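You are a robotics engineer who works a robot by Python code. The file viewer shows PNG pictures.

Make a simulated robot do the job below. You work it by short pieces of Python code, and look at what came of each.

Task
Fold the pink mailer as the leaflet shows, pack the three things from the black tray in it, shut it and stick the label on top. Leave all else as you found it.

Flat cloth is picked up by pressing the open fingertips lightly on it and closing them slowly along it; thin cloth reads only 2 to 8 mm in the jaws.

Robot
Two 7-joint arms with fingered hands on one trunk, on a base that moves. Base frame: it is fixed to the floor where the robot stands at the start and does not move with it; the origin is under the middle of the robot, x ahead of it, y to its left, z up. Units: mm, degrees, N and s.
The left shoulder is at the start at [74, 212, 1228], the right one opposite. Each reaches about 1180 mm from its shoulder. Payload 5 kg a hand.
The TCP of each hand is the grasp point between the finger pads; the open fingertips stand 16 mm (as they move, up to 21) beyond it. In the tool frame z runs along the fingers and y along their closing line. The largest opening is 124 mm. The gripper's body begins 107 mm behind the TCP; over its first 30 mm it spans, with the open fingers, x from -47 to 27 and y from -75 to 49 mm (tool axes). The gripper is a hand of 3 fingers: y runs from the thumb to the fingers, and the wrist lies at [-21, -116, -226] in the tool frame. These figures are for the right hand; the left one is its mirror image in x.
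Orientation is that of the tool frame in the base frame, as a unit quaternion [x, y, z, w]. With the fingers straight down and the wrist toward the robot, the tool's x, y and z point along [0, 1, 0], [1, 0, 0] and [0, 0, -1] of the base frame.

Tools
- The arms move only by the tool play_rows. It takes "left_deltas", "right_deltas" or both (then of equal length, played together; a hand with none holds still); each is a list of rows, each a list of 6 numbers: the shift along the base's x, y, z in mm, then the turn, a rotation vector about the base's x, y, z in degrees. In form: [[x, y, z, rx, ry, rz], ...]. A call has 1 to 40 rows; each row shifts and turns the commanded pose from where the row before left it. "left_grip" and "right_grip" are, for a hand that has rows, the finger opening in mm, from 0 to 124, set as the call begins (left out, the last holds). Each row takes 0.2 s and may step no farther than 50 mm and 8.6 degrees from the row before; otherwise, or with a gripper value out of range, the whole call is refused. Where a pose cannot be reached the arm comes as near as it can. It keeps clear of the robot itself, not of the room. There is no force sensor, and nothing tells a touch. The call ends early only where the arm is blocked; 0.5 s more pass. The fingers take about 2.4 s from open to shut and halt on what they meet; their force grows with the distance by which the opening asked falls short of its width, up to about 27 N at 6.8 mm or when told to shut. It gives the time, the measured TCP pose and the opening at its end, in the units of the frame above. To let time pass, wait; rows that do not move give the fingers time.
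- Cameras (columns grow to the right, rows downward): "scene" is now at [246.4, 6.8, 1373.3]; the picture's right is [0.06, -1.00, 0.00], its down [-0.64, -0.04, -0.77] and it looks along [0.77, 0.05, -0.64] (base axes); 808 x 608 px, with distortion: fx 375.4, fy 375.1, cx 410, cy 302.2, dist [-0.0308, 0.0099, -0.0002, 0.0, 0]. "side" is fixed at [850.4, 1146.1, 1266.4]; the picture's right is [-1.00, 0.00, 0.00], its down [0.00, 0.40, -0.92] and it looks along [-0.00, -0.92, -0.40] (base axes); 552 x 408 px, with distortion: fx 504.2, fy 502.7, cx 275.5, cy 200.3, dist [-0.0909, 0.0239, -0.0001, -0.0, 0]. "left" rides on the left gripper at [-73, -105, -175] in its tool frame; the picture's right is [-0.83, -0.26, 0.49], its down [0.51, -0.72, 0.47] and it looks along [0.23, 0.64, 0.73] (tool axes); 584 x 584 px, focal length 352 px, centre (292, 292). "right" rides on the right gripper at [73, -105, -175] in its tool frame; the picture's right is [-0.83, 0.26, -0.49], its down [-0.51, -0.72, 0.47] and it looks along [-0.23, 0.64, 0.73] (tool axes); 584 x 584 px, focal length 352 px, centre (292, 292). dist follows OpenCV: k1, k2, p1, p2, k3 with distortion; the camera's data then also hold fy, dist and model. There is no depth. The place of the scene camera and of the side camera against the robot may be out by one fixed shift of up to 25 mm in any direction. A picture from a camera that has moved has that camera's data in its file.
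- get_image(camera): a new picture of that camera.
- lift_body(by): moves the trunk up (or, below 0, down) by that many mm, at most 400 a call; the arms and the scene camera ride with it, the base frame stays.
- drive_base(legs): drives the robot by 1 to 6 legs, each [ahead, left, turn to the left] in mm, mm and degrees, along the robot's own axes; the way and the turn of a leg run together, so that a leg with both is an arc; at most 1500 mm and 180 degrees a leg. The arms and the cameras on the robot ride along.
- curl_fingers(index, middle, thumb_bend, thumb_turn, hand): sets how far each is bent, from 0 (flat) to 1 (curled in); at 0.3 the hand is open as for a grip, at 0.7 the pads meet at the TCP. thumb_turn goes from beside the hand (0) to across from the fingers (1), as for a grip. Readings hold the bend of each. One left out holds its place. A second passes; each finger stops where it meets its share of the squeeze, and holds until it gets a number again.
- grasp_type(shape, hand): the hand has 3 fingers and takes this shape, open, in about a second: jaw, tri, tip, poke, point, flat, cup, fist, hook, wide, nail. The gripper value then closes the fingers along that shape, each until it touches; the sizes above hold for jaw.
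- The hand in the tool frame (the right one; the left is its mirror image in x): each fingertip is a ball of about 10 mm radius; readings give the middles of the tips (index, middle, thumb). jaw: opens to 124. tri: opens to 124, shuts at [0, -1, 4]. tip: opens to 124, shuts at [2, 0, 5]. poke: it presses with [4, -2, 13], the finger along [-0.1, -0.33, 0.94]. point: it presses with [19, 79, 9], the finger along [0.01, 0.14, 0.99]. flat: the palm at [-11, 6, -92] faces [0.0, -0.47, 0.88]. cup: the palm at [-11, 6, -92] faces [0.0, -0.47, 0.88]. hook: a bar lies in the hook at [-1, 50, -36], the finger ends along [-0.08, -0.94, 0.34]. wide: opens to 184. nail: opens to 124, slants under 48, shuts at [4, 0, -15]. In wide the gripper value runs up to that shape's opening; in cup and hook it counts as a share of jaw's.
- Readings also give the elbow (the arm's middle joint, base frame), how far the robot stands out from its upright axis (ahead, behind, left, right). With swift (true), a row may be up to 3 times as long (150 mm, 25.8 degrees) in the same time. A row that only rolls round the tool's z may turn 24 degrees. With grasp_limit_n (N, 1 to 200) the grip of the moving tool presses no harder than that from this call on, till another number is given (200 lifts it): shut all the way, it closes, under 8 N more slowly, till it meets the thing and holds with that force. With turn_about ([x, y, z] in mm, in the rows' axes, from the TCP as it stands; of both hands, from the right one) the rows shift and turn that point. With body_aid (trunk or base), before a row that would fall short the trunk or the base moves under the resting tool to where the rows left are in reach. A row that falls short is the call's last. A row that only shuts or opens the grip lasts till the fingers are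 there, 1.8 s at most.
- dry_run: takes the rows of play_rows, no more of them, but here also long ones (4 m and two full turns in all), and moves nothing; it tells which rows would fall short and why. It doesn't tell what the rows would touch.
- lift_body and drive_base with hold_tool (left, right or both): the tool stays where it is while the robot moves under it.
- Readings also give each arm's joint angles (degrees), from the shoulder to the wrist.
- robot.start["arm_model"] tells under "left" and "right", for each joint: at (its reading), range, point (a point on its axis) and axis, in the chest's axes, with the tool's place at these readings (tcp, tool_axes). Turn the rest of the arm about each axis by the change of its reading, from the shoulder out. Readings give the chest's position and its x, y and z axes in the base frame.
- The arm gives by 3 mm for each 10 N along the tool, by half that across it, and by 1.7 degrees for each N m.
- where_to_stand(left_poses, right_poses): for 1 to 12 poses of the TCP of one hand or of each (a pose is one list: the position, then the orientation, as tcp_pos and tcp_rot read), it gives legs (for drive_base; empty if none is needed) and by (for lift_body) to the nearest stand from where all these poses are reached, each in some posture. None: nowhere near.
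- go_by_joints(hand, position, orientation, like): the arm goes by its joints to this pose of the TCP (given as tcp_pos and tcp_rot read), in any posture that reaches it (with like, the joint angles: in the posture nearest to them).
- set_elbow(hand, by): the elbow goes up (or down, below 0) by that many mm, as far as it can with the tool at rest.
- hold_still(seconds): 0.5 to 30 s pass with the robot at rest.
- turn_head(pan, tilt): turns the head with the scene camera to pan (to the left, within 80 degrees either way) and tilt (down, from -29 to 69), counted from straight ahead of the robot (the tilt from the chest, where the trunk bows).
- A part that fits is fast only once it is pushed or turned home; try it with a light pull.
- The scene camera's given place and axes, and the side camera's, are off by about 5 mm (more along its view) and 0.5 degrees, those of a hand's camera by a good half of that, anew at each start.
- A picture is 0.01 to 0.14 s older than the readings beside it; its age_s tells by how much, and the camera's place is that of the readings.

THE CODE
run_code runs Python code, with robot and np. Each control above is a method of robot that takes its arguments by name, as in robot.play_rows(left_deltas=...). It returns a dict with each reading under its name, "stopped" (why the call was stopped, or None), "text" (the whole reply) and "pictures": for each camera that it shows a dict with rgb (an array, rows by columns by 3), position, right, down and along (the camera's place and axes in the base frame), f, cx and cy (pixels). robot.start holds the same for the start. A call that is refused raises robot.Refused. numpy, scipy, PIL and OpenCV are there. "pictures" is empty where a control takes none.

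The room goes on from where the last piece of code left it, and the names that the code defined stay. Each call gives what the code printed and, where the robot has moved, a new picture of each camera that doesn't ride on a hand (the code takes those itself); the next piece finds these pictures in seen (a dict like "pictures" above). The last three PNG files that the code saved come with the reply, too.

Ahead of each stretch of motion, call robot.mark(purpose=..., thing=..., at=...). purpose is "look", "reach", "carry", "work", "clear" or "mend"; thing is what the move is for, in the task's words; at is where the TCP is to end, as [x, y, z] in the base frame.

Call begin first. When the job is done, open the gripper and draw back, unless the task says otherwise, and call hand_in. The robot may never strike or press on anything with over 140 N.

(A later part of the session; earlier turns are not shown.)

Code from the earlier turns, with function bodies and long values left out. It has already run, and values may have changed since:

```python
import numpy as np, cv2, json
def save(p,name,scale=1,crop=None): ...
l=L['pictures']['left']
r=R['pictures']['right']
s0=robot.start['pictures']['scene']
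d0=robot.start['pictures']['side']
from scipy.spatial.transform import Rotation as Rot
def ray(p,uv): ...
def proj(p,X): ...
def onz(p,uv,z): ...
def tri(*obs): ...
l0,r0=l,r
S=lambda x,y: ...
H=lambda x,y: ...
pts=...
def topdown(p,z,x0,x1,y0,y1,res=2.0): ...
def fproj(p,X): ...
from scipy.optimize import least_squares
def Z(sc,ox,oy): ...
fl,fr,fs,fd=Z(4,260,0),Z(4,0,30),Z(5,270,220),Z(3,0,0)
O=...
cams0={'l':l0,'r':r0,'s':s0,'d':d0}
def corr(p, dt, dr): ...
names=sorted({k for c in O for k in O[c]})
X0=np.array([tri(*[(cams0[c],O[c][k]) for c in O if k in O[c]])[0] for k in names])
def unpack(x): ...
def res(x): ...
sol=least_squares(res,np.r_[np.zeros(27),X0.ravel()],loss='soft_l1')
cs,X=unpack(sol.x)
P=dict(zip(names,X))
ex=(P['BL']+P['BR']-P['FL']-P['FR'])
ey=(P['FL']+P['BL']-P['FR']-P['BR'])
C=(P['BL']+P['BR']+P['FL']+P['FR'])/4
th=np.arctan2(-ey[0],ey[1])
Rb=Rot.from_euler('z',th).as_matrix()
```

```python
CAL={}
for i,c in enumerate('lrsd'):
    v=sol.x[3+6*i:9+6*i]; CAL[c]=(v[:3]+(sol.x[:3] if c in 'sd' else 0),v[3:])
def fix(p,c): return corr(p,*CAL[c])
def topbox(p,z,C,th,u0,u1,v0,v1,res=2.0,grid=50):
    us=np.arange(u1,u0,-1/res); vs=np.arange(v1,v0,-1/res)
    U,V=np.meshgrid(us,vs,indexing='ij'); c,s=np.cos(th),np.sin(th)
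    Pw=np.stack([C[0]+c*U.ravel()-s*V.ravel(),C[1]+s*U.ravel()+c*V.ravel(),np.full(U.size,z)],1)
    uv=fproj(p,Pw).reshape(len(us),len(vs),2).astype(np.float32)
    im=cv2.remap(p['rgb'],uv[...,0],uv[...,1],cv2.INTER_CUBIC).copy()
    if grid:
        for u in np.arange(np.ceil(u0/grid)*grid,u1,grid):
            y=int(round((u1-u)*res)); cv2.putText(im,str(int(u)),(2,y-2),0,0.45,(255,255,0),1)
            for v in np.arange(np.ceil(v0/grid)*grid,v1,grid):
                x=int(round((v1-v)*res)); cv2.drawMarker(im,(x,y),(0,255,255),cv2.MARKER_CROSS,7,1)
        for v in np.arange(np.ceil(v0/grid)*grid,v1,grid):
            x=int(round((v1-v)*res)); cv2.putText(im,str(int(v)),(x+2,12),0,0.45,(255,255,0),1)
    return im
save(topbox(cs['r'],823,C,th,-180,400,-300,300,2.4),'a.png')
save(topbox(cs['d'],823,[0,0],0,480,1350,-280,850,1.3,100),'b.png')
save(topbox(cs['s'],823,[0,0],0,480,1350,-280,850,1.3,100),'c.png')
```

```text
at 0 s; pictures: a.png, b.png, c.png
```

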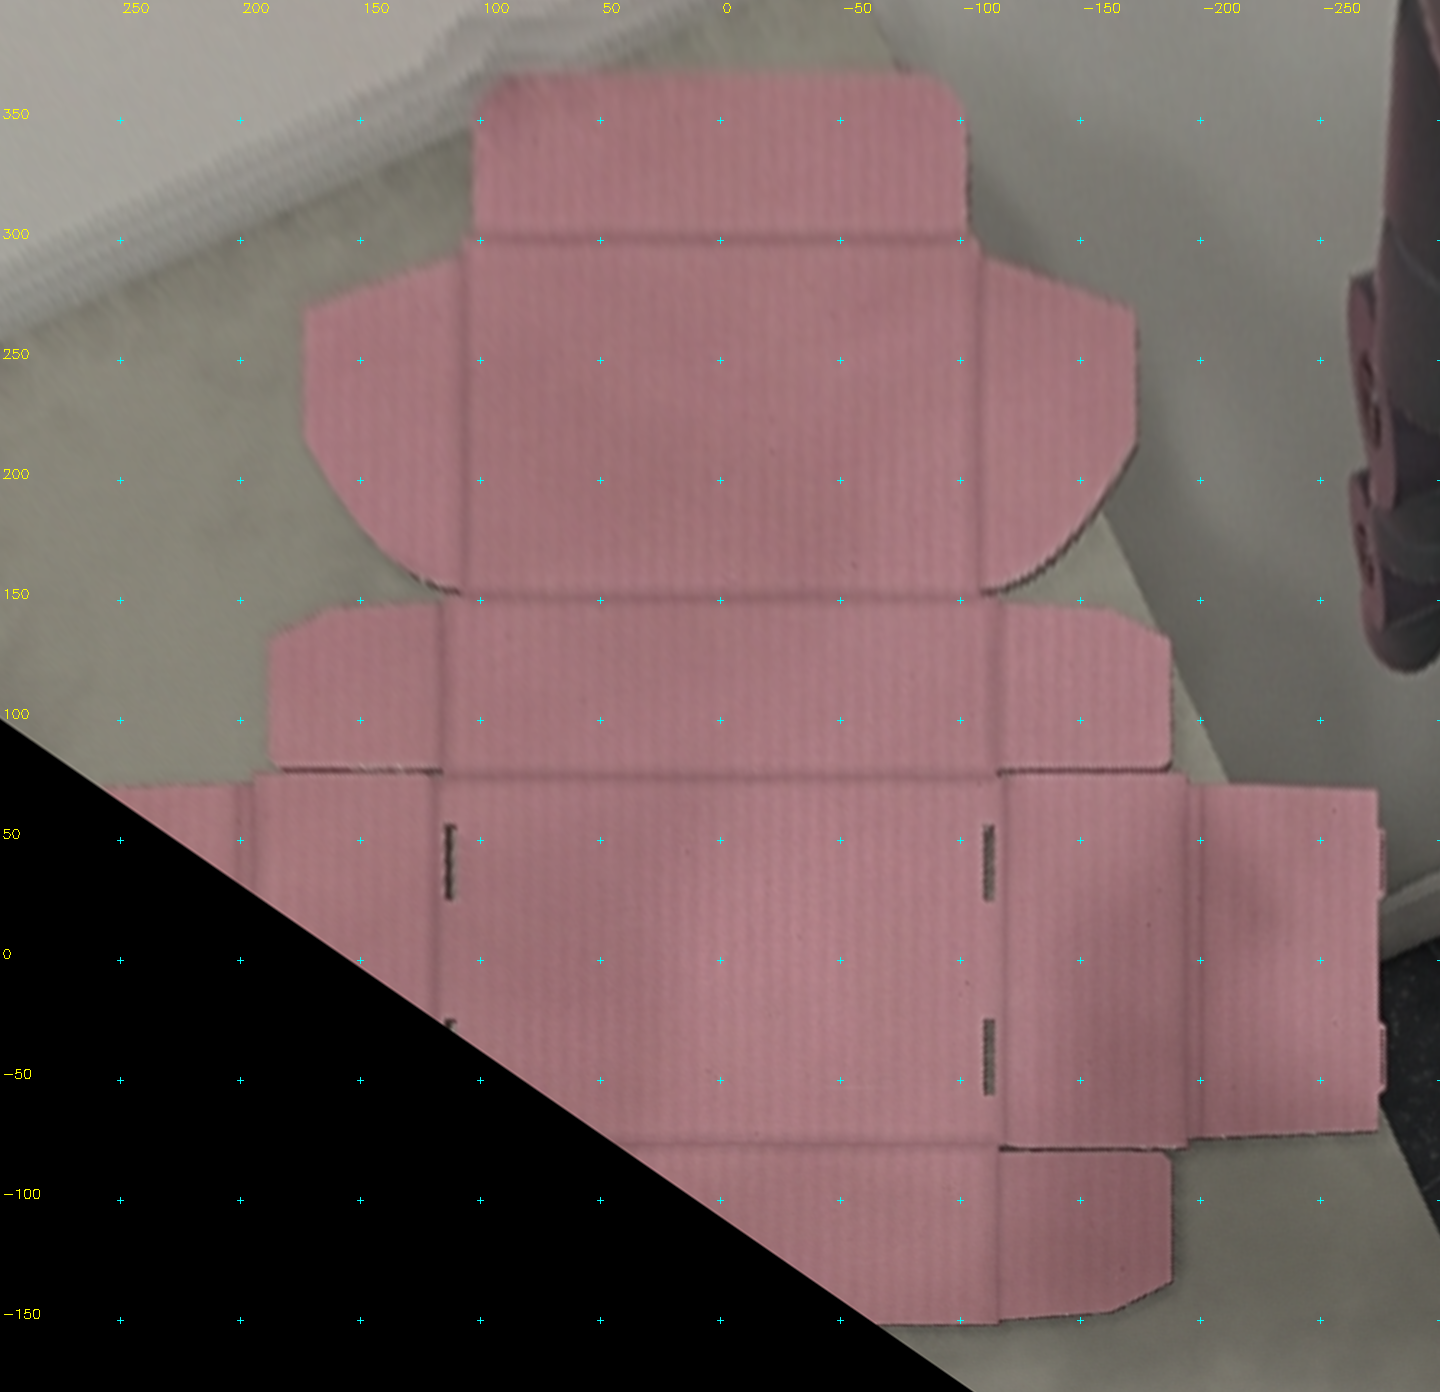

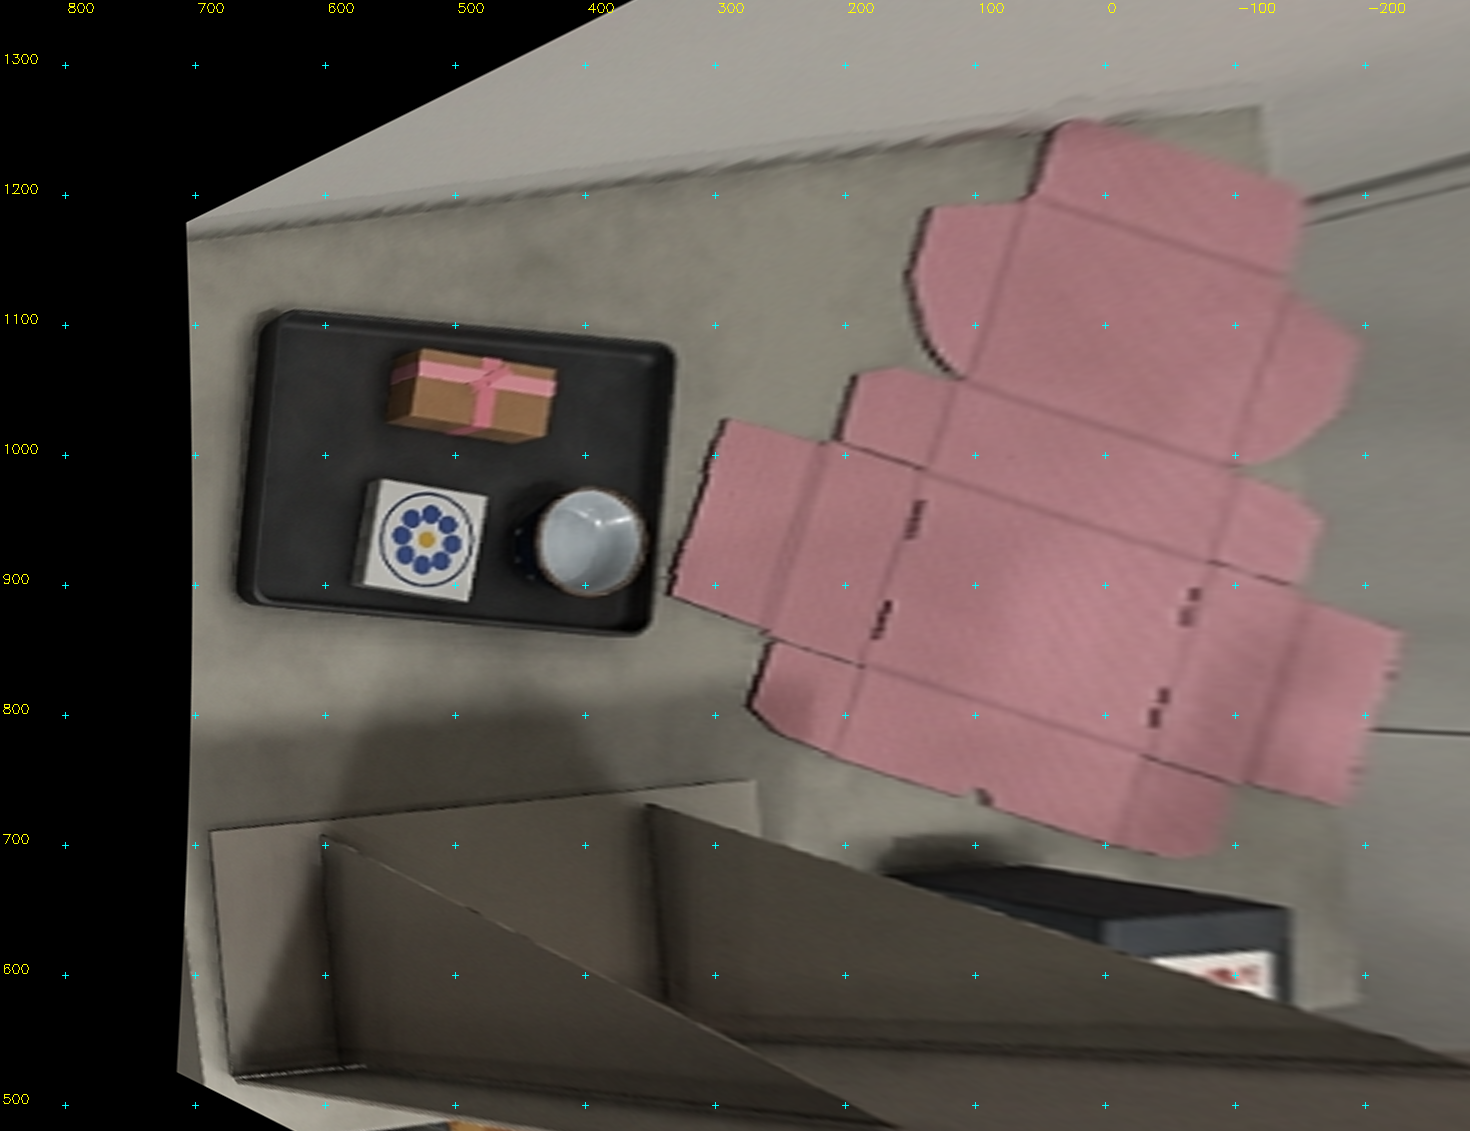

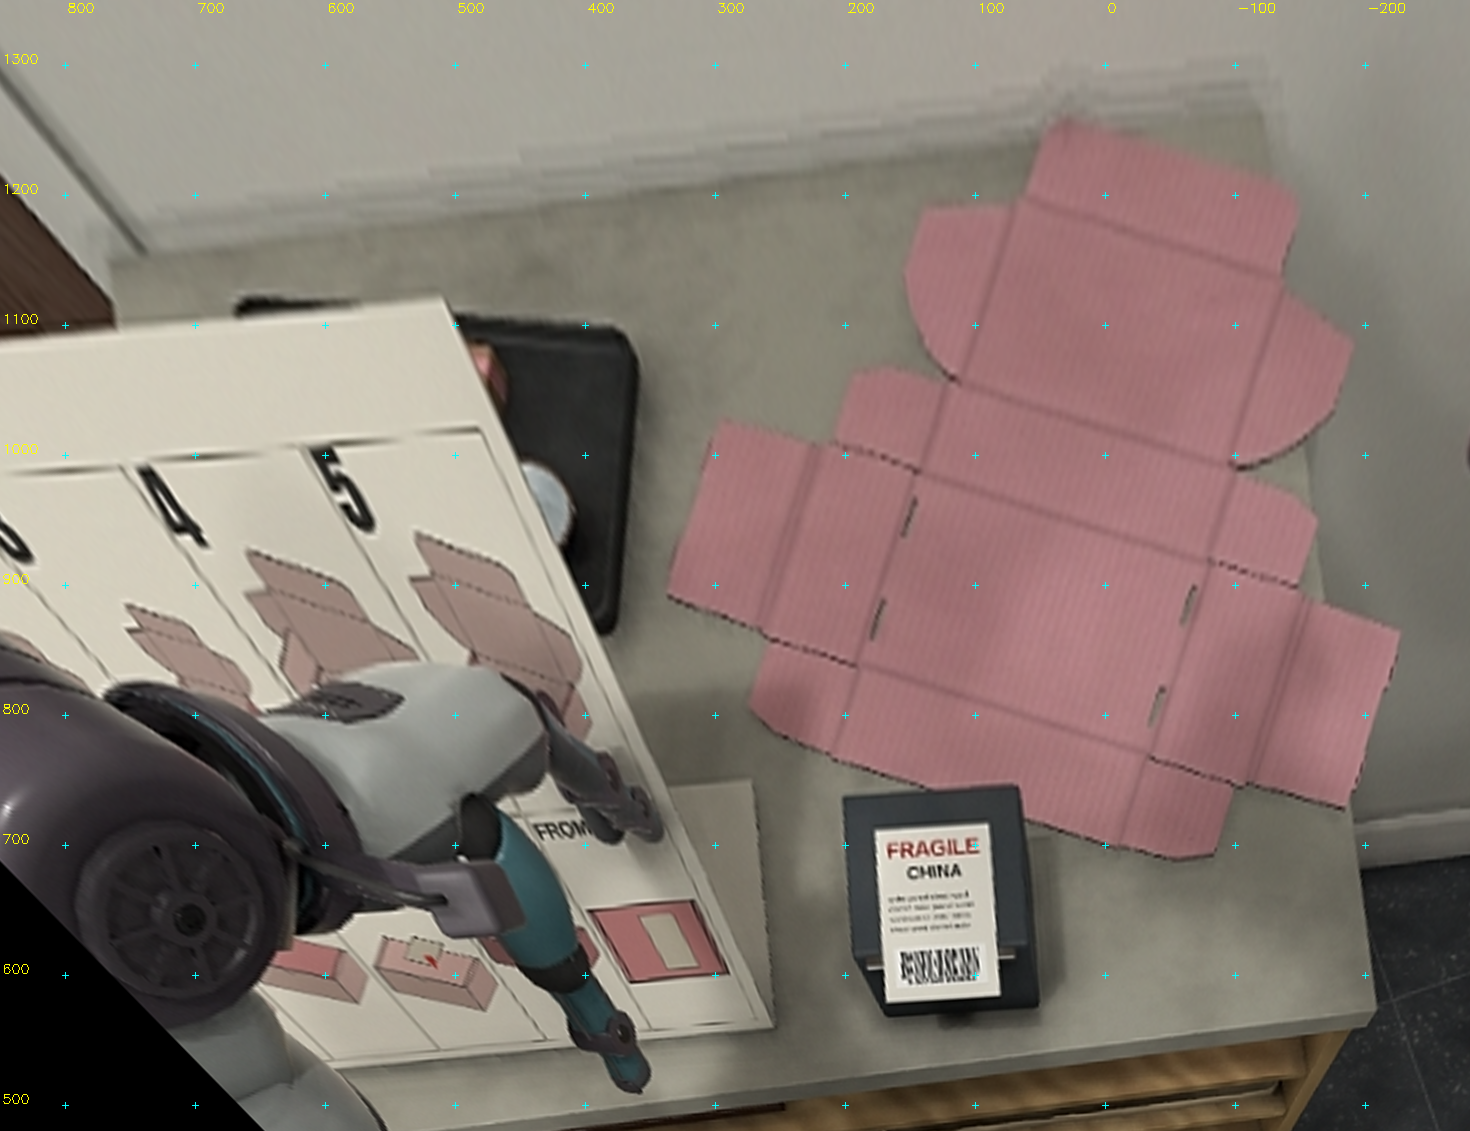

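```python
AM=robot.start['arm_model']; st=robot.start
def fk(hand,q,chest=None):
    m=AM[hand]; Rc=np.eye(3); tc=np.zeros(3); pts=[]
    for i in range(7):
        p=np.array(m['point'][i]); a=np.array(m['axis'][i]); a=a/np.linalg.norm(a)
        pts.append(Rc@p+tc)
        Ri=Rot.from_rotvec(a*np.radians(q[i]-m['at'][i])).as_matrix()
        tc=Rc@(p-Ri@p)+tc; Rc=Rc@Ri
    T=Rc@np.array(m['tcp'])+tc; Rt=Rc@np.array(m['tool_axes']).T
    cp,ca=chest if chest is not None else (np.array(st['chest position']),np.array(st['chest axes']).T)
    return ca@T+cp, ca@Rt, np.array(pts)@ca.T+cp
for h in ('left','right'):
    T,Rt,pp=fk(h,AM[h]['at']); print(T); print(pp); print((pp-T)@Rt)
def lin(d,rv=(0,0,0),n=None):
    d=np.array(d,float); rv=np.array(rv,float)
    n=n or int(max(np.linalg.norm(d)/45,np.linalg.norm(rv)/8,1))+1
    return [list(np.r_[d,rv]/n)]*n
r_=robot.dry_run(left_deltas=lin([-20,0,200])+lin([150,-100,60])); print(r_['text'])
print([m for m in dir(robot) if not m.startswith('_')])
```

```text
[534.2 273.9 961.5]
[[  73.3  128.1 1229.1]
 [  73.3  211.9 1229.1]
 [  97.5  307.7 1125. ]
 [ 189.4  529.7  888.9]
 [ 284.4  463.6  977.5]
 [ 418.4  295.3 1187.1]
 [ 451.5  295.3 1143.1]]
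[[-145.7 -461.1 -267.4]
 [ -61.9 -461.1 -267.4]
 [  33.9 -436.8 -163.3]
 [ 255.9 -344.7   72.7]
 [ 189.8 -249.7  -16. ]
 [  21.4 -115.9 -225.5]
 [  21.4  -82.7 -181.6]]
[ 663.6 -198.6 1027.9]
[[  73.3 -127.8 1229.1]
 [  73.3 -211.5 1229.1]
 [ 146.6 -323.5 1177.5]
 [ 348.7 -569.2 1066.7]
 [ 434.9 -466.2 1123.3]
 [ 547.6 -219.9 1253.2]
 [ 580.7 -219.9 1209.3]]
[[  70.8 -590.1 -201.9]
 [ -12.9 -590.1 -201.9]
 [-124.9 -516.8 -150.2]
 [-370.6 -314.8  -39.1]
 [-267.6 -228.6  -95.7]
 [ -21.3 -115.7 -225.5]
 [ -21.3  -82.6 -181.5]]
left hand would fall short: row 1 (row 1: joint 4 at its end (1 is at the shoulder); short by 11.0 mm and 0.0 degrees; another posture of the arm reaches the last pose; with body_aid the robot looks for a place from which the rows are in reach)
left fingertips at the last pose, as now bent (base frame): [[736.0, 165.0, 1217.0], [736.0, 190.0, 1216.0], [593.0, 174.0, 1219.0]]
['Refused', 'start']
at 0 s; pictures: scene, side
```

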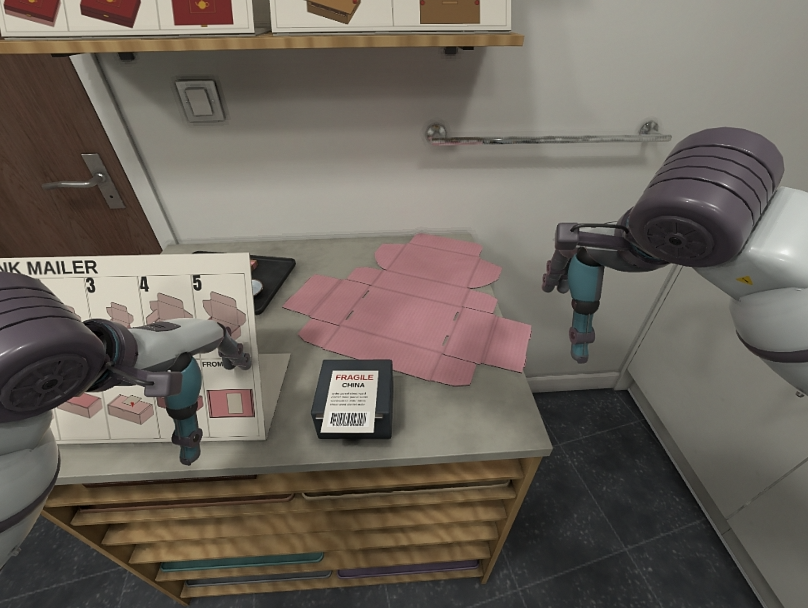

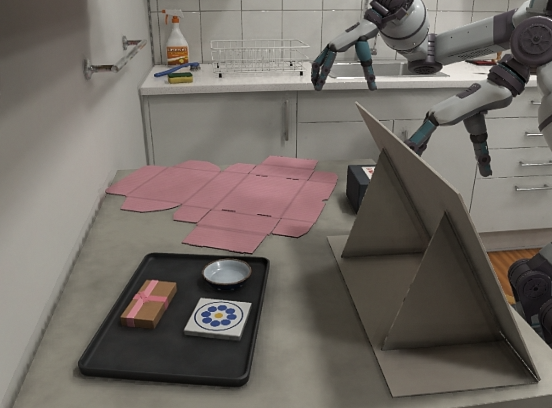

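```python
s_,d_=cs['s'],cs['d']
print('bar mounts',tri((s_,(435,133)),(d_,(88,68))),tri((s_,(649,130)),(d_,(125,42))))
print('bar ends',tri((s_,(430,139)),(d_,(114,68))),tri((s_,(668,138)),(d_,(144,42))))
print('leaflet TL side ray', onz(d_,fd(1376,580),1086), onz(d_,fd(1618,1143),822))
print('disp',tri((s_,S(970,421)),(cs['l'],H(561,313))),tri((s_,S(1177,420)),(cs['l'],H(731,195))),tri((s_,S(955,655)),(cs['l'],H(680,487))))
# shelf: front edge, assume on wall-parallel line
for uv in [(523,37),(523,46),(450,52),(0,42),(0,52)]:
    o,v=ray(s_,uv); print(uv,o,v.round(3))
print(r_.keys())
```

```text
bar mounts (array([1266.5,   -2.3, 1109.1]), [0.2, 0.2]) (array([1339. , -571.9, 1108.7]), [1.2, 1.2])
bar ends (array([1203.8,    9.4, 1110.6]), [0.9, 0.9]) (array([1281.9, -596.8, 1104.8]), [1.2, 1.2])
leaflet TL side ray [ 668.1  683.8 1086. ] [519.  669.1 822. ]
disp (array([671.6, 174.6, 896.9]), [0.1, 0.1]) (array([685.2,  57.3, 890.9]), [0.1, 0.1]) (array([568.8, 169.1, 823.2]), [0.5, 0.5])
(523, 37) [ 248.2   -1.9 1380.4] [ 1.  -0.2 -0.1]
(523, 46) [ 248.2   -1.9 1380.4] [ 1.  -0.2 -0.1]
(450, 52) [ 248.2   -1.9 1380.4] [ 1.  -0.  -0.1]
(0, 42) [ 248.2   -1.9 1380.4] [ 0.7  0.7 -0.1]
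(0, 52) [ 248.2   -1.9 1380.4] [ 0.7  0.7 -0.1]
dict_keys(['stopped', 'text', 'left hand would fall short', 'left fingertips at the last pose, as now bent (base frame)', 'pictures'])
at 0 s; pictures: none, as the robot has not moved
```

```python
np.set_printoptions(precision=3)
for uv in [(523,37),(523,46),(450,52),(0,42),(0,52)]:
    o,v=ray(s_,uv); print(uv,v,[ (o+v*(z-o[2])/v[2]).round(0) for z in (1290,1310)])
np.set_printoptions(precision=1)
def chest_now(): return (np.array(st['chest position']),np.array(st['chest axes']).T)
def ik(hand,T,Rt,q0,chest=None,elbow=None,w_el=0.02):
    rg=np.array(AM[hand]['range']); q0=np.clip(np.array(q0,float),rg[:,0]+.5,rg[:,1]-.5)
    def f(q):
        t,Rr,pp=fk(hand,q,chest)
        e=[t-T,Rot.from_matrix(Rr@Rt.T).as_rotvec()*300,(q-q0)*0.01]
        if elbow is not None: e.append((pp[3]-elbow)*w_el)
        return np.concatenate(e)
    s=least_squares(f,q0,bounds=(rg[:,0],rg[:,1]))
    t,Rr,pp=fk(hand,s.x,chest)
    return s.x,np.linalg.norm(t-T)+np.linalg.norm(Rot.from_matrix(Rr@Rt.T).as_rotvec())*300,pp
RD=np.array([[0,1,0],[1,0,0],[0,0,-1.]]).T
def Rz(a): return Rot.from_euler('z',a,degrees=True).as_matrix()
def Ry(a): return Rot.from_euler('y',a,degrees=True).as_matrix()
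def Rx(a): return Rot.from_euler('x',a,degrees=True).as_matrix()
LB=np.array([[560,255,822],[707,267,1086],[662,684,1086],[519,671,822.]])
def leafpts(n=8):
    return np.array([ (LB[0]*(1-a)+LB[1]*a)*(1-b)+(LB[3]*(1-a)+LB[2]*a)*b for a in np.linspace(0,1,n) for b in np.linspace(0,1,n+4)])
def segdist(P,a,b):
    d=b-a; t=np.clip((P-a)@d/(d@d),0,1); return np.linalg.norm(P-a-t[:,None]*d,axis=1)
def caps(hand,T,Rt,pp):
    sx=1 if hand=='right' else -1
    W=lambda x,y,z:T+Rt@np.array([x*sx,y,z])
    return [('upper',pp[1],pp[3],70),('fore',pp[3],pp[5],62),('wrist',pp[5],pp[6],65),('palm',pp[6],W(-8,30,-85),35),('cam',W(73,-105,-175),W(73,-105,-176),28),('fing',W(-4,40,-80),W(-4,70,0),22),('thumb',W(0,-55,-110),W(0,-70,0),16)]
def occl(hand,T,Rt,pp,cam):
    Lp=leafpts(); bad=np.zeros(len(Lp),bool)
    for t in np.linspace(0.05,.97,40):
        Q=cam+(Lp-cam)*t
        for n,a,b,r in caps(hand,T,Rt,pp): bad|=segdist(Q,a,b)<r
    return bad.mean()
ql=st['left_joint angles']
for T in ([720,140,1130],[760,130,1150],[700,200,1200],[800,100,1100]):
  for yaw in (0,-30):
    for el in ([300,550,1100],[300,550,1300],[300,450,1500]):
        Rt=Rz(yaw)@RD
        q,e,pp=ik('left',np.array(T,float),Rt,ql,elbow=np.array(el))
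        print(T,yaw,q,round(e,1),pp[3],round(occl('left',np.array(T,float),Rt,pp,s_['position']),2))
```

```text
(523, 37) [ 0.982 -0.18  -0.063] [array([1659., -261., 1290.]), array([1347., -203., 1310.])]
(523, 46) [ 0.98  -0.183 -0.079] [array([1371., -211., 1290.]), array([1123., -165., 1310.])]
(450, 52) [ 0.995 -0.027 -0.093] [array([1218.,  -28., 1290.]), array([1004.,  -22., 1310.])]
(0, 42) [ 0.694  0.718 -0.051] [array([1490., 1284., 1290.]), array([1215.,  999., 1310.])]
(0, 52) [ 0.688  0.723 -0.064] [array([1226., 1025., 1290.]), array([1010.,  798., 1310.])]
[720, 140, 1130] 0 [ 101.    42.   -51.9  116.2   54.5 -102.    57. ] 0.1 [ 437.6  511.2 1140.4] 0.14
[720, 140, 1130] 0 [132.5  49.5 -91.2 116.2  68.5 -80.2  68.7] 0.1 [ 400.6  552.7 1312.4] 0.0
[720, 140, 1130] 0 [ 169.1   36.8 -138.1  116.2   82.4  -49.7   77.3] 0.0 [ 343.9  479.3 1521.5] 0.0
[720, 140, 1130] -30 [ 98.1  45.2 -47.6 112.6  68.7 -88.2  26.5] 0.1 [ 416.3  532.6 1130.6] 0.1
[720, 140, 1130] -30 [132.2  53.7 -91.7 112.6  82.3 -63.7  33. ] 0.0 [ 376.5  576.  1304.5] 0.0
[720, 140, 1130] -30 [ 170.    40.  -142.1  112.6  102.3  -32.8   31.3] 0.0 [ 330.2  502.7 1511.4] 0.0
[760, 130, 1150] 0 [ 104.4   38.9  -53.5  109.2   54.4 -100.7   54.2] 0.1 [ 458.   489.6 1157.8] 0.12
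[760, 130, 1150] 0 [132.7  45.8 -90.3 109.2  69.7 -79.9  65.2] 0.1 [ 420.8  530.1 1319.5] 0.0
[760, 130, 1150] 0 [ 166.3   34.8 -135.   109.2   86.3  -50.7   72. ] 0.0 [ 363.4  464.  1516.3] 0.0
[760, 130, 1150] -30 [102.3  41.8 -50.  105.5  69.  -87.6  23.9] 0.1 [ 440.4  510.4 1149.5] 0.08
[760, 130, 1150] -30 [132.3  49.5 -90.6 105.5  84.3 -64.4  29.6] 0.1 [ 401.   552.5 1311.9] 0.0
[760, 130, 1150] -30 [ 168.1   36.5 -140.6  105.5  109.7  -33.6   24.6] 0.0 [ 350.1  478.3 1516.5] 0.0
[700, 200, 1200] 0 [ 101.7   44.9  -42.1  116.3   59.6 -107.9   51. ] 0.1 [ 422.3  532.6 1154.7] 0.02
[700, 200, 1200] 0 [132.3  55.6 -81.8 116.3  73.9 -86.1  60.3] 0.0 [ 362.4  586.6 1308. ] 0.0
[700, 200, 1200] 0 [ 170.    49.  -128.9  116.3   86.7  -61.1   64.7] 0.1 [ 297.4  554.9 1478.8] 0.0
[700, 200, 1200] -30 [ 98.6  47.2 -37.6 111.9  74.  -96.   21.9] 0.1 [ 404.3  548.2 1142.6] 0.01
[700, 200, 1200] -30 [131.   59.1 -81.1 111.9  88.4 -72.3  25.6] 0.0 [ 341.5  604.  1296.3] 0.0
[700, 200, 1200] -30 [ 170.    52.4 -131.1  111.9  104.9  -48.1   22.4] 0.1 [ 284.8  574.8 1461. ] 0.0
[800, 100, 1100] 0 [103.8  35.8 -59.1 103.8  50.8 -94.8  54.9] 0.1 [ 471.4  466.9 1147.3] 0.22
[800, 100, 1100] 0 [130.7  40.8 -94.8 103.8  66.5 -74.9  66.9] 0.1 [ 450.1  497.5 1310.7] 0.0
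[800, 100, 1100] 0 [ 159.7   29.5 -134.9  103.8   82.9  -47.7   75.3] 0.1 [ 410.4  425.7 1495.4] 0.0
[800, 100, 1100] -30 [102.3  38.9 -56.1 100.3  65.9 -81.4  23.5] 0.1 [ 455.2  489.  1142.2] 0.18
[800, 100, 1100] -30 [130.7  44.4 -95.5 100.3  81.7 -58.8  30.4] 0.1 [ 432.2  520.9 1306.1] 0.0
[800, 100, 1100] -30 [ 160.9   31.7 -139.5  100.3  106.5  -30.    27.5] 0.0 [ 399.4  443.2 1494.4] 0.0
at 0 s; pictures: none, as the robot has not moved
```

```python
from scipy.spatial.transform import Slerp
st=dict(robot.start)
CMD={h:(np.array(st[h+'_tcp_pos'],float),Rot.from_quat(st[h+'_tcp_rot']).as_matrix()) for h in ('left','right')}
def meas(h): return np.array(st[h+'_tcp_pos'],float),Rot.from_quat(st[h+'_tcp_rot']).as_matrix()
def upd(r):
    for k,v in r.items():
        if k not in('pictures','text'): st[k]=v
    return r
def sync(h=None):
    for k in ([h] if h else ['left','right']): CMD[k]=meas(k)
def dense(h,wps,step=35,ang=7,start=None):
    # wps: list of (pos,R[,step]); returns list of poses
    p0,R0=start or CMD[h]; out=[]
    for w in wps:
        p1=np.array(w[0],float); R1=R0 if w[1] is None else w[1]; s=w[2] if len(w)>2 else step
        rv=Rot.from_matrix(R1@R0.T).as_rotvec()
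        n=int(np.ceil(max(np.linalg.norm(p1-p0)/s,np.degrees(np.linalg.norm(rv))/ang,1e-6)))
        for i in range(1,n+1): out.append((p0+(p1-p0)*i/n,Rot.from_rotvec(rv*i/n).as_matrix()@R0))
        p0,R0=p1,R1
    return out
def torows(h,poses,start=None):
    p0,R0=start or CMD[h]; rows=[]
    for p,Rr in poses:
        rows.append([float(x) for x in np.r_[p-p0,np.degrees(Rot.from_matrix(Rr@R0.T).as_rotvec())]]); p0,R0=p,Rr
    return rows
def report(hs=('left','right')):
    for h in hs:
        p,Rr=meas(h); e=p-CMD[h][0]; a=np.degrees(Rot.from_matrix(Rr@CMD[h][1].T).as_rotvec())
        print(h,'tcp',p,'err',e,a,'grip',st[h+'_grip_width'],'elbow',st[h+'_elbow'],'q',st[h+'_joint angles'])
def play(left=None,right=None,lg=None,rg=None,quiet=False,**kw):
    ps={h:v for h,v in (('left',left),('right',right)) if v}
    n=max(len(v) for v in ps.values())
    for h in ps: ps[h]=list(ps[h])+[ps[h][-1]]*(n-len(ps[h]))
    for i in range(0,n,40):
        a=dict(kw)
        for h in ps: a[h+'_deltas']=torows(h,ps[h][i:i+40])
        if i==0:
            if lg is not None: a['left_grip']=lg
            if rg is not None: a['right_grip']=rg
        r=upd(robot.play_rows(**a))
        for h in ps: CMD[h]=ps[h][i:i+40][-1]
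        if r['stopped']:
            print('STOPPED',r['stopped']); print(r['text'][:600]); report(ps); sync(); return r
    if not quiet: report(ps)
    return r
def dry(left=None,right=None):
    a={}
    for h,v in (('left',left),('right',right)):
        if v: a[h+'_deltas']=torows(h,v[:40])
    if len(a)==2:
        n=max(len(v) for v in a.values())
        for k in a: a[k]=a[k]+[[0]*6]*(n-len(a[k]))
    r=robot.dry_run(**a); print(r['text']); return r
def pic(c):
    p=robot.get_image(camera=c)['pictures'][c]
    return fix(p,{'left':'l','right':'r','scene':'s','side':'d'}[c])
pl=dense('left',[([565,185,1035],Rz(-5)@RD),([720,140,1130],Rz(-17.5)@RD)])
dry(left=pl)
robot.mark(purpose='look',thing='leaflet',at=[720,140,1130])
r=play(left=pl); print(r['text'])
```

```text
every row is in reach
left fingertips at the last pose, as now bent (base frame): [[785.0, 111.0, 1126.0], [793.0, 135.0, 1125.0], [652.0, 162.0, 1128.0]]
left tcp [ 721.3  141.9 1129.8] err [ 1.3  1.9 -0.2] [ 0.1  0.1 -0.2] grip 123.6 elbow [434.8, 498.4, 1088.3] q [93.2, 39.5, -39.8, 114.5, 57.8, -99.6, 35.5]
time_s: 2.5
left_tcp_pos: [721.3, 141.9, 1129.8]
left_tcp_rot: [0.807, 0.59, 0.0, -0.001]
left_grip_width: 123.6
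left_shape: jaw
left_bend: [0.3, 0.3, 0.3, 0.97]
left_fingertips: [[-9.0, 70.7, 4.1], [16.1, 72.2, 5.5], [-0.1, -71.2, 1.6]]
left_joint angles: [93.2, 39.5, -39.8, 114.5, 57.8, -99.6, 35.5]
left_elbow: [434.8, 498.4, 1088.3]
right_tcp_pos: [664.5, -198.3, 1027.5]
right_tcp_rot: [0.707, 0.707, 0.0, 0.0]
right_grip_width: 123.9
right_shape: jaw
right_bend: [0.3, 0.3, 0.3, 0.97]
right_fingertips: [[8.8, 71.0, 3.5], [-17.0, 72.0, 5.5], [-0.1, -72.0, 2.5]]
right_joint angles: [83.2, 51.2, -44.3, 127.2, -131.2, 97.1, -124.4]
right_elbow: [352.1, -569.6, 1063.7]
left joints allow a turn about the tool's z of: [200.0, -150.0]
trunk travel left (down, up): [-423.0, 140.0]
robot x, y, heading: [1.6, 0.4, 0.1]
stands out: [821.0, 263.0, 593.0, 661.0]
chest position: [57.7, -1.2, 1234.9]
chest axes: [[0.8812, 0.0001, -0.4727], [0.0, 1.0, 0.0001], [0.4727, -0.0001, 0.8812]]
head pan, tilt: [3.6, 39.6]
at 2 s; pictures: scene, side
```

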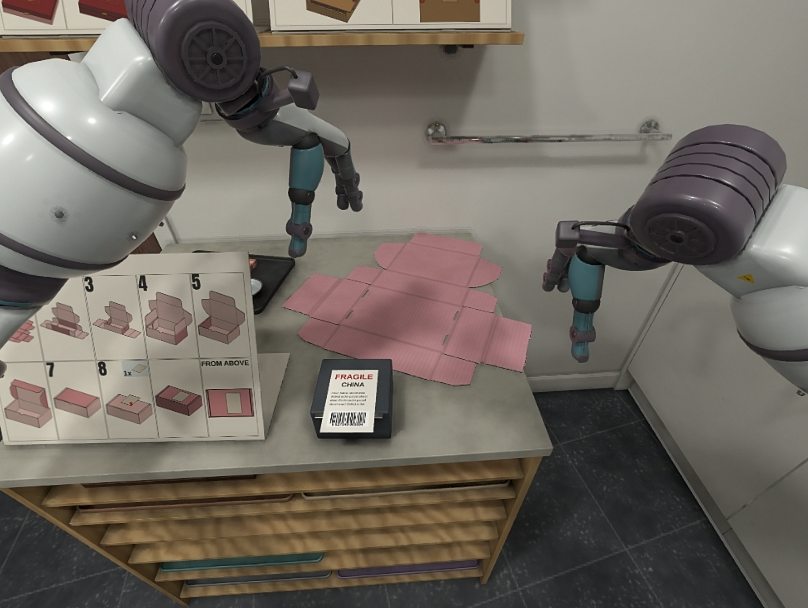

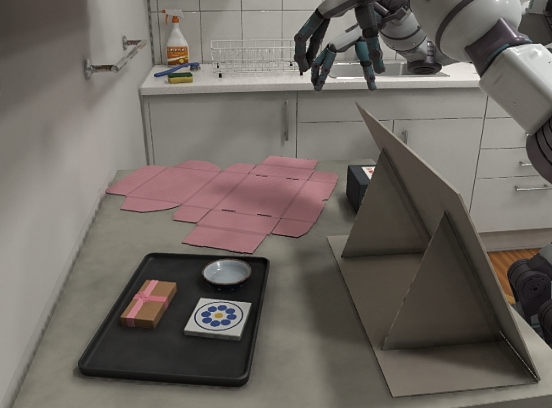

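```python
r=upd(robot.set_elbow(hand='left',by=230)); print(r['stopped'],st['left_elbow'],st['left_joint angles'])
r=upd(robot.turn_head(pan=12,tilt=39.6))
ims=[pic('scene') for i in range(4)]
s1=dict(ims[0]); s1['rgb']=np.mean([i['rgb'] for i in ims],0).astype(np.uint8)
def rectq(p,Q,W,Hh):
    a,b=np.meshgrid(np.linspace(0,1,Hh),np.linspace(0,1,W),indexing='ij')
    a=a.ravel()[:,None];b=b.ravel()[:,None]
    Pw=(Q[0]*(1-b)+Q[1]*b)*(1-a)+(Q[3]*(1-b)+Q[2]*b)*a
    uv=fproj(p,Pw).reshape(Hh,W,2).astype(np.float32)
    return cv2.remap(p['rgb'],uv[...,0],uv[...,1],cv2.INTER_LANCZOS4)
save(rectq(s1,[LB[2],LB[1],LB[0],LB[3]],1750,1260),'a.png')
l1=pic('left'); save(l1,'l.png',1.5)
```

```text
None [381.0, 568.5, 1319.8] [135.0, 52.6, -95.0, 114.6, 75.8, -67.7, 49.0]
at 6 s; pictures: scene, side, a.png, l.png
```

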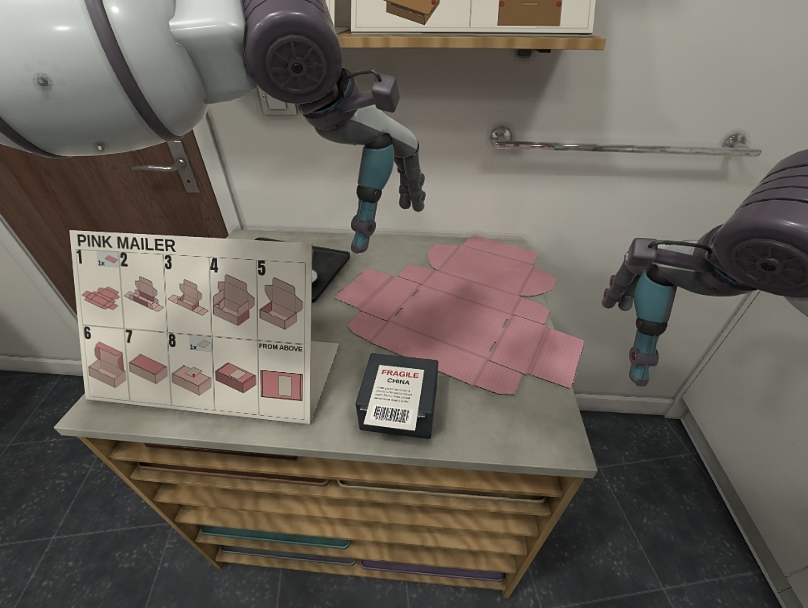

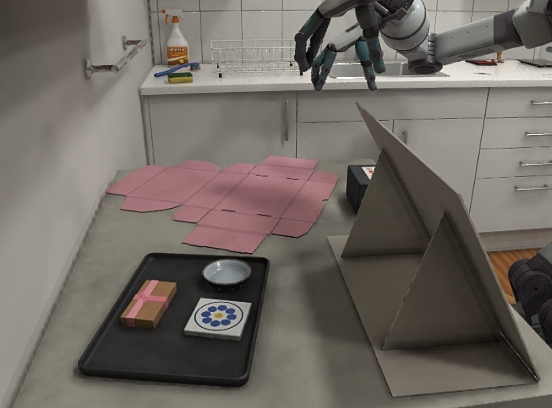

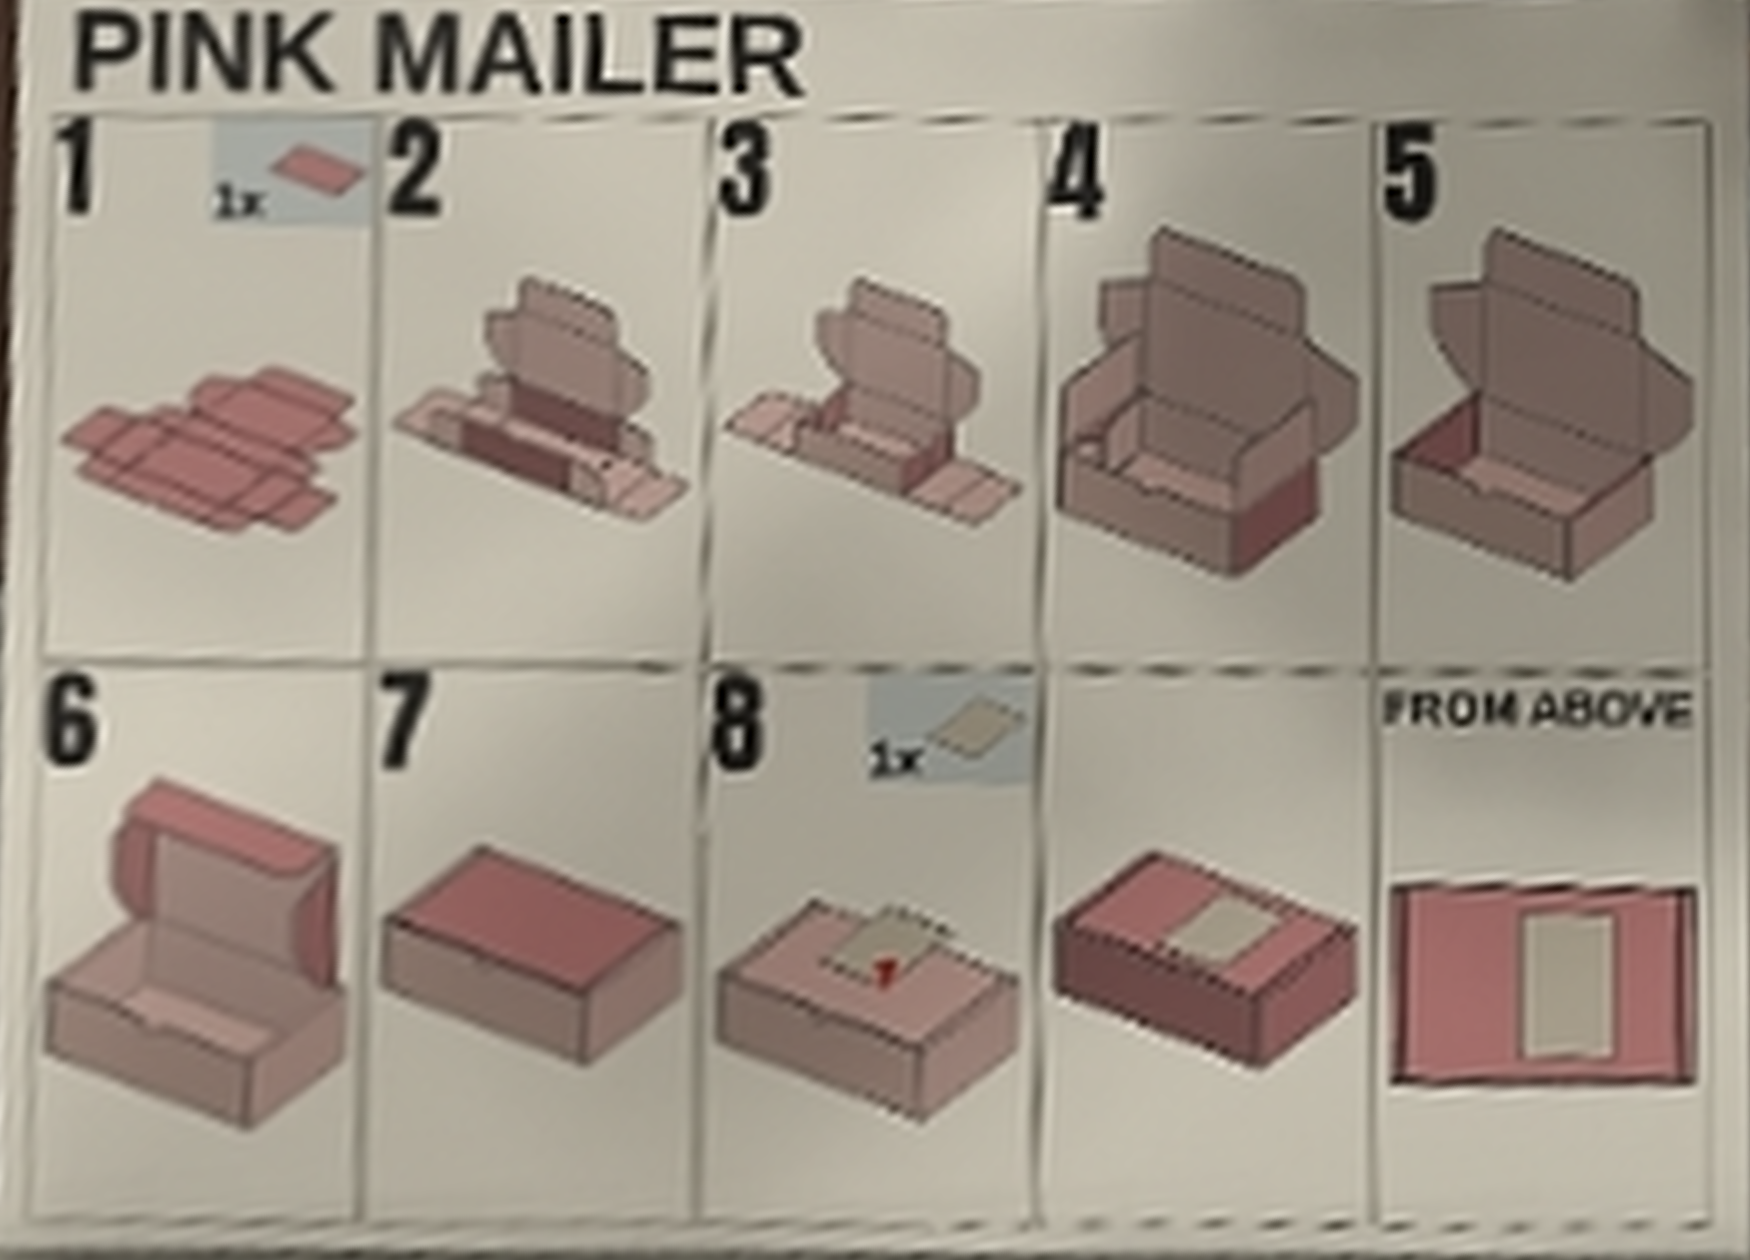

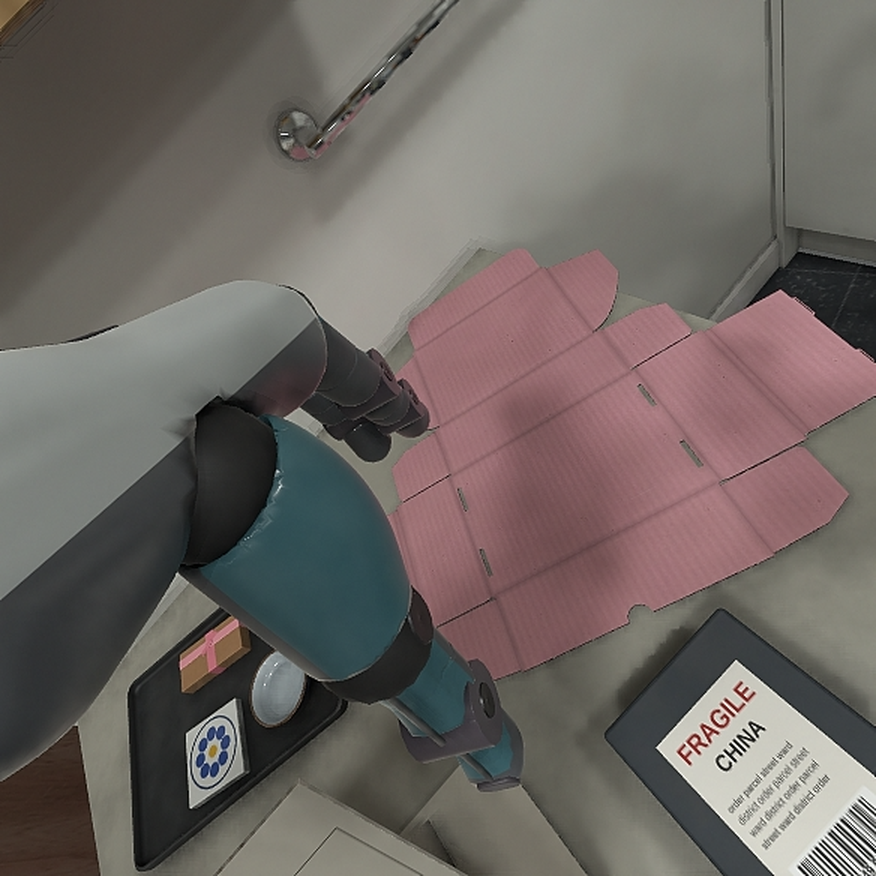

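```python
robot.mark(purpose='look',thing='room between base and table',at=[720,140,1130])
r=upd(robot.turn_head(pan=3,tilt=66))
s2=pic('scene'); print({k:v for k,v in s2.items() if k!='rgb'})
```

```text
{'position': array([ 211.7,   -4.9, 1340.4]), 'right': array([ 0.1, -1. , -0. ]), 'down': array([-0.9, -0. , -0.4]), 'along': array([ 0.4,  0. , -0.9]), 'f': 375.4, 'cx': 410.0, 'cy': 302.2, 'fy': 375.1, 'dist': array([-0.,  0., -0.,  0.,  0.]), 'model': 'radial', 'age_s': 0.023}
at 7 s; pictures: scene, side
```

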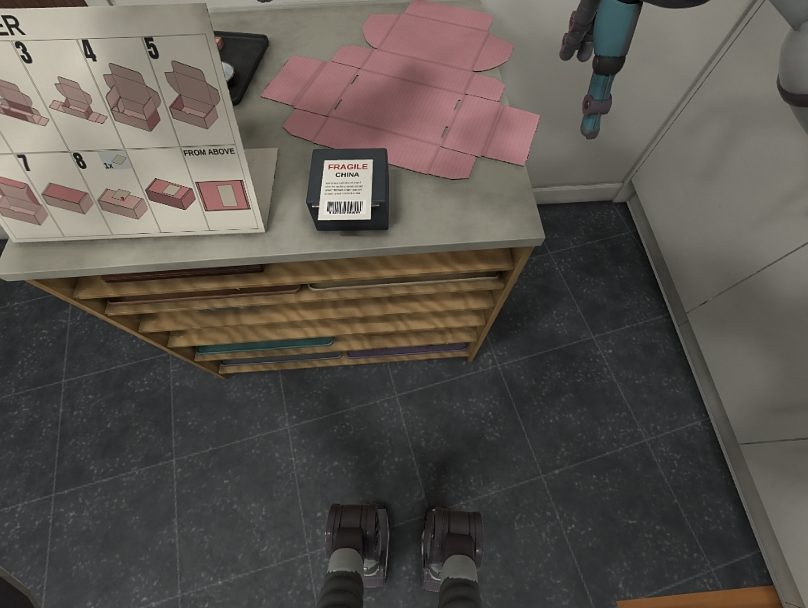

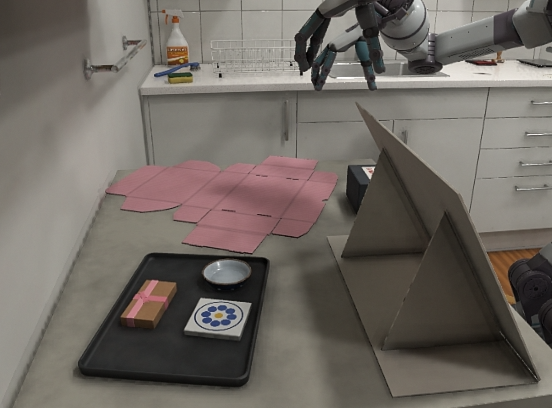

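```python
print('knee',[onz(s2,(357,505),z) for z in (500,600,700)]); print('cab foot',onz(s2,(224,377),0),onz(s2,(474,362),0),'top',onz(s2,(543,238),821),onz(s2,(0,273),821))
BOX=dict(C=np.array([878.3,55,823.]),th=-17.5)
def B(u,v,w=0): return BOX['C']+Rz(BOX['th'])@np.array([u,v,w],float)
def RB(yaw=0,pitch=0,roll=0): return Rz(BOX['th']+yaw)@Ry(-pitch)@Rx(roll)@RD   # pitch>0: fingers point forward
Lp=leafpts(14)
shelf=np.array([[1120-0.115*(y+165),y,1310] for y in np.arange(-170,800,30)]+[[1200-0.115*(y+165),y,1310] for y in np.arange(-170,800,30)])
rail=np.array([np.array([1204,9,1110])*(1-t)+np.array([1282,-597,1105])*t for t in np.linspace(0,1,25)])
disp=np.array([[x+0.115*(175-y),y,897] for x in np.linspace(565,672,6) for y in np.linspace(55,175,6)])
def caps(hand,T,Rt,pp):
    sx=1 if hand=='right' else -1
    W=lambda x,y,z:T+Rt@np.array([x*sx,y,z])
    return [('upper',pp[1],pp[3],75),('fore',pp[3],pp[3]+(pp[5]-pp[3])*.65,85),('fore2',pp[3],pp[5],55),('wrist',pp[5],pp[5]+.01,62),('palm',pp[6],W(-8,30,-85),35),('cam',W(73,-105,-175),W(73,-105,-176),28),('fing',W(-4,40,-80),W(-4,60,0),22),('thumb',W(0,-55,-110),W(0,-60,0),16)]
def clear(hand,T,Rt,pp):
    o={}
    for nm,Pn in (('leaf',Lp),('shelf',shelf),('rail',rail),('disp',disp)):
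        ds=[(segdist(Pn,a,b).min()-r,n) for n,a,b,r in caps(hand,T,Rt,pp)]
        d,n=min(ds)
        if d<120: o[nm]=(int(d),n)
    return o
ql=st['left_joint angles']
tests={'hold':(B(0,60,14),RB(-20)),'sideL':(B(0,255,5),RB(-90)),'sideL45':(B(0,255,5),RB(-60)),'bowl':(np.array([935,425,835.]),Rz(-7)@RD),'tile':(np.array([935,535,835.]),Rz(-7)@RD),'tile90':(np.array([935,535,835.]),Rz(-97)@RD),'gift':(np.array([1045,500,840.]),Rz(-7)@RD),'earBL':(B(100,170,40),RB(-30))}
for dx,dy,dz in ((200,0,0),(200,0,100),(220,-60,100)):
    ch=chest_now(); ch=(ch[0]+[dx,dy,dz],ch[1]); print(dx,dy,dz)
    for k,(T,Rt) in tests.items():
        q,e,pp=ik('left',T,Rt,ql,ch,elbow=np.array([600,520+dy,1380+dz]))
        print(' ',k,q,round(e,1),pp[3],clear('left',T,Rt,pp))
```

```text
knee [array([143.1,  97.7, 500. ]), array([151.2,  85.5, 600. ]), array([159.4,  73.3, 700. ])]
cab foot [484.2 685.    0. ] [ 588.6 -218.9    0. ] top [ 573.9 -205.8  821. ] [463.2 671.1 821. ]
200 0 0
  hold [ 138.9   39.2 -140.2  113.    46.9  -23.4   66.1] 0.0 [ 643.7  496.3 1342.1] {'leaf': (6, 'fore'), 'disp': (117, 'cam')}
  sideL [ 133.3   38.3 -144.4   73.5  163.4  -60.4 -113.3] 0.1 [ 656.3  491.9 1304.7] {'leaf': (76, 'fore')}
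  sideL45 [ 137.8   44.4 -146.9   84.8  164.   -38.   -90.7] 0.0 [ 618.5  532.6 1322.4] {'leaf': (57, 'fore')}
  bowl [ 144.5   63.2 -147.   103.7   58.2  -26.2   55.1] 0.1 [ 496.2  629.8 1307.4] {'leaf': (-17, 'fore')}
  tile [ 145.1   69.8 -147.    94.6   80.7  -22.9   24.7] 0.2 [ 451.4  653.8 1287.3] {'leaf': (-25, 'fore')}
  tile90 [ 131.6   50.5 -147.    58.3  164.   -72.8 -120.7] 0.1 [ 591.4  568.5 1276.3] {'leaf': (40, 'fore')}
  gift [ 138.9   53.4 -147.    79.9  102.1  -18.1   15. ] 0.1 [ 566.1  583.9 1309.7] {'leaf': (40, 'fore')}
  earBL [ 136.5   38.6 -137.8   89.1  124.2  -19.7  -22.3] 0.1 [ 651.1  491.6 1328.5] {'leaf': (81, 'fore')}
200 0 100
  hold [ 129.6   35.2 -142.6  107.    25.7  -21.2   84.6] 0.1 [ 675.1  469.4 1384. ] {'leaf': (24, 'fore'), 'disp': (117, 'cam')}
  sideL [ 122.5   36.1 -141.7   66.5  164.   -57.9 -118.1] 0.1 [ 674.9  475.2 1334.1] {'leaf': (96, 'fore')}
  sideL45 [ 125.1   43.4 -141.1   78.4  164.   -35.5  -95.7] 0.1 [ 637.6  524.3 1347.7] {'leaf': (72, 'fore')}
  bowl [ 132.8   58.2 -147.    97.7   38.1  -19.5   75.9] 0.1 [ 541.8  607.8 1369.8] {'leaf': (8, 'fore')}
  tile [ 132.6   64.1 -147.    88.7   68.7  -12.    38.9] 0.1 [ 500.7  633.6 1358.1] {'leaf': (2, 'fore')}
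  tile90 [ 117.6   48.2 -139.1   50.   164.   -71.3 -125. ] 0.2 [ 610.2  552.7 1301. ] {'leaf': (59, 'fore')}
  gift [ 128.1   49.3 -147.    73.6  105.3   -9.7   13.4] 0.1 [ 601.   561.7 1358.2] {'leaf': (68, 'fore')}
  earBL [ 128.    35.3 -139.5   83.8  131.9  -13.   -31.9] 0.1 [ 676.4  469.4 1373.7] {'leaf': (104, 'fore')}
220 -60 100
  hold [ 132.3   41.  -147.   109.6   20.3  -18.3   85.8] 0.0 [ 663.7  450.8 1393.7] {'leaf': (24, 'fore'), 'disp': (117, 'cam')}
  sideL [ 123.6   40.3 -144.    66.9  164.   -59.9 -122. ] 0.1 [ 673.7  444.9 1338.7] {'leaf': (97, 'fore')}
  sideL45 [ 126.    48.3 -142.5   78.2  164.   -38.6  -99.7] 0.1 [ 629.6  494.1 1348.6] {'leaf': (69, 'fore')}
  bowl [ 133.5   64.4 -147.    96.1   47.   -16.4   61.3] 0.1 [ 518.   574.8 1361.1] {'leaf': (2, 'fore')}
  tile [ 132.9   68.5 -147.    85.2   94.3  -11.1    9.1] 0.1 [ 488.4  589.8 1350.6] {'leaf': (-1, 'fore')}
  tile90 [ 115.1   50.1 -138.2   43.8  164.   -76.6 -129.3] 0.2 [ 617.6  503.3 1287. ] {'leaf': (53, 'fore')}
  gift [ 127.9   53.5 -147.    71.1  128.5  -10.6  -13.6] 0.1 [ 594.9  524.7 1352.1] {'leaf': (63, 'fore')}
  earBL [ 130.5   39.9 -143.6   85.8  145.9  -12.9  -48.4] 0.1 [ 671.8  442.4 1384.8] {'leaf': (105, 'fore')}
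at 7 s; pictures: none, as the robot has not moved
```

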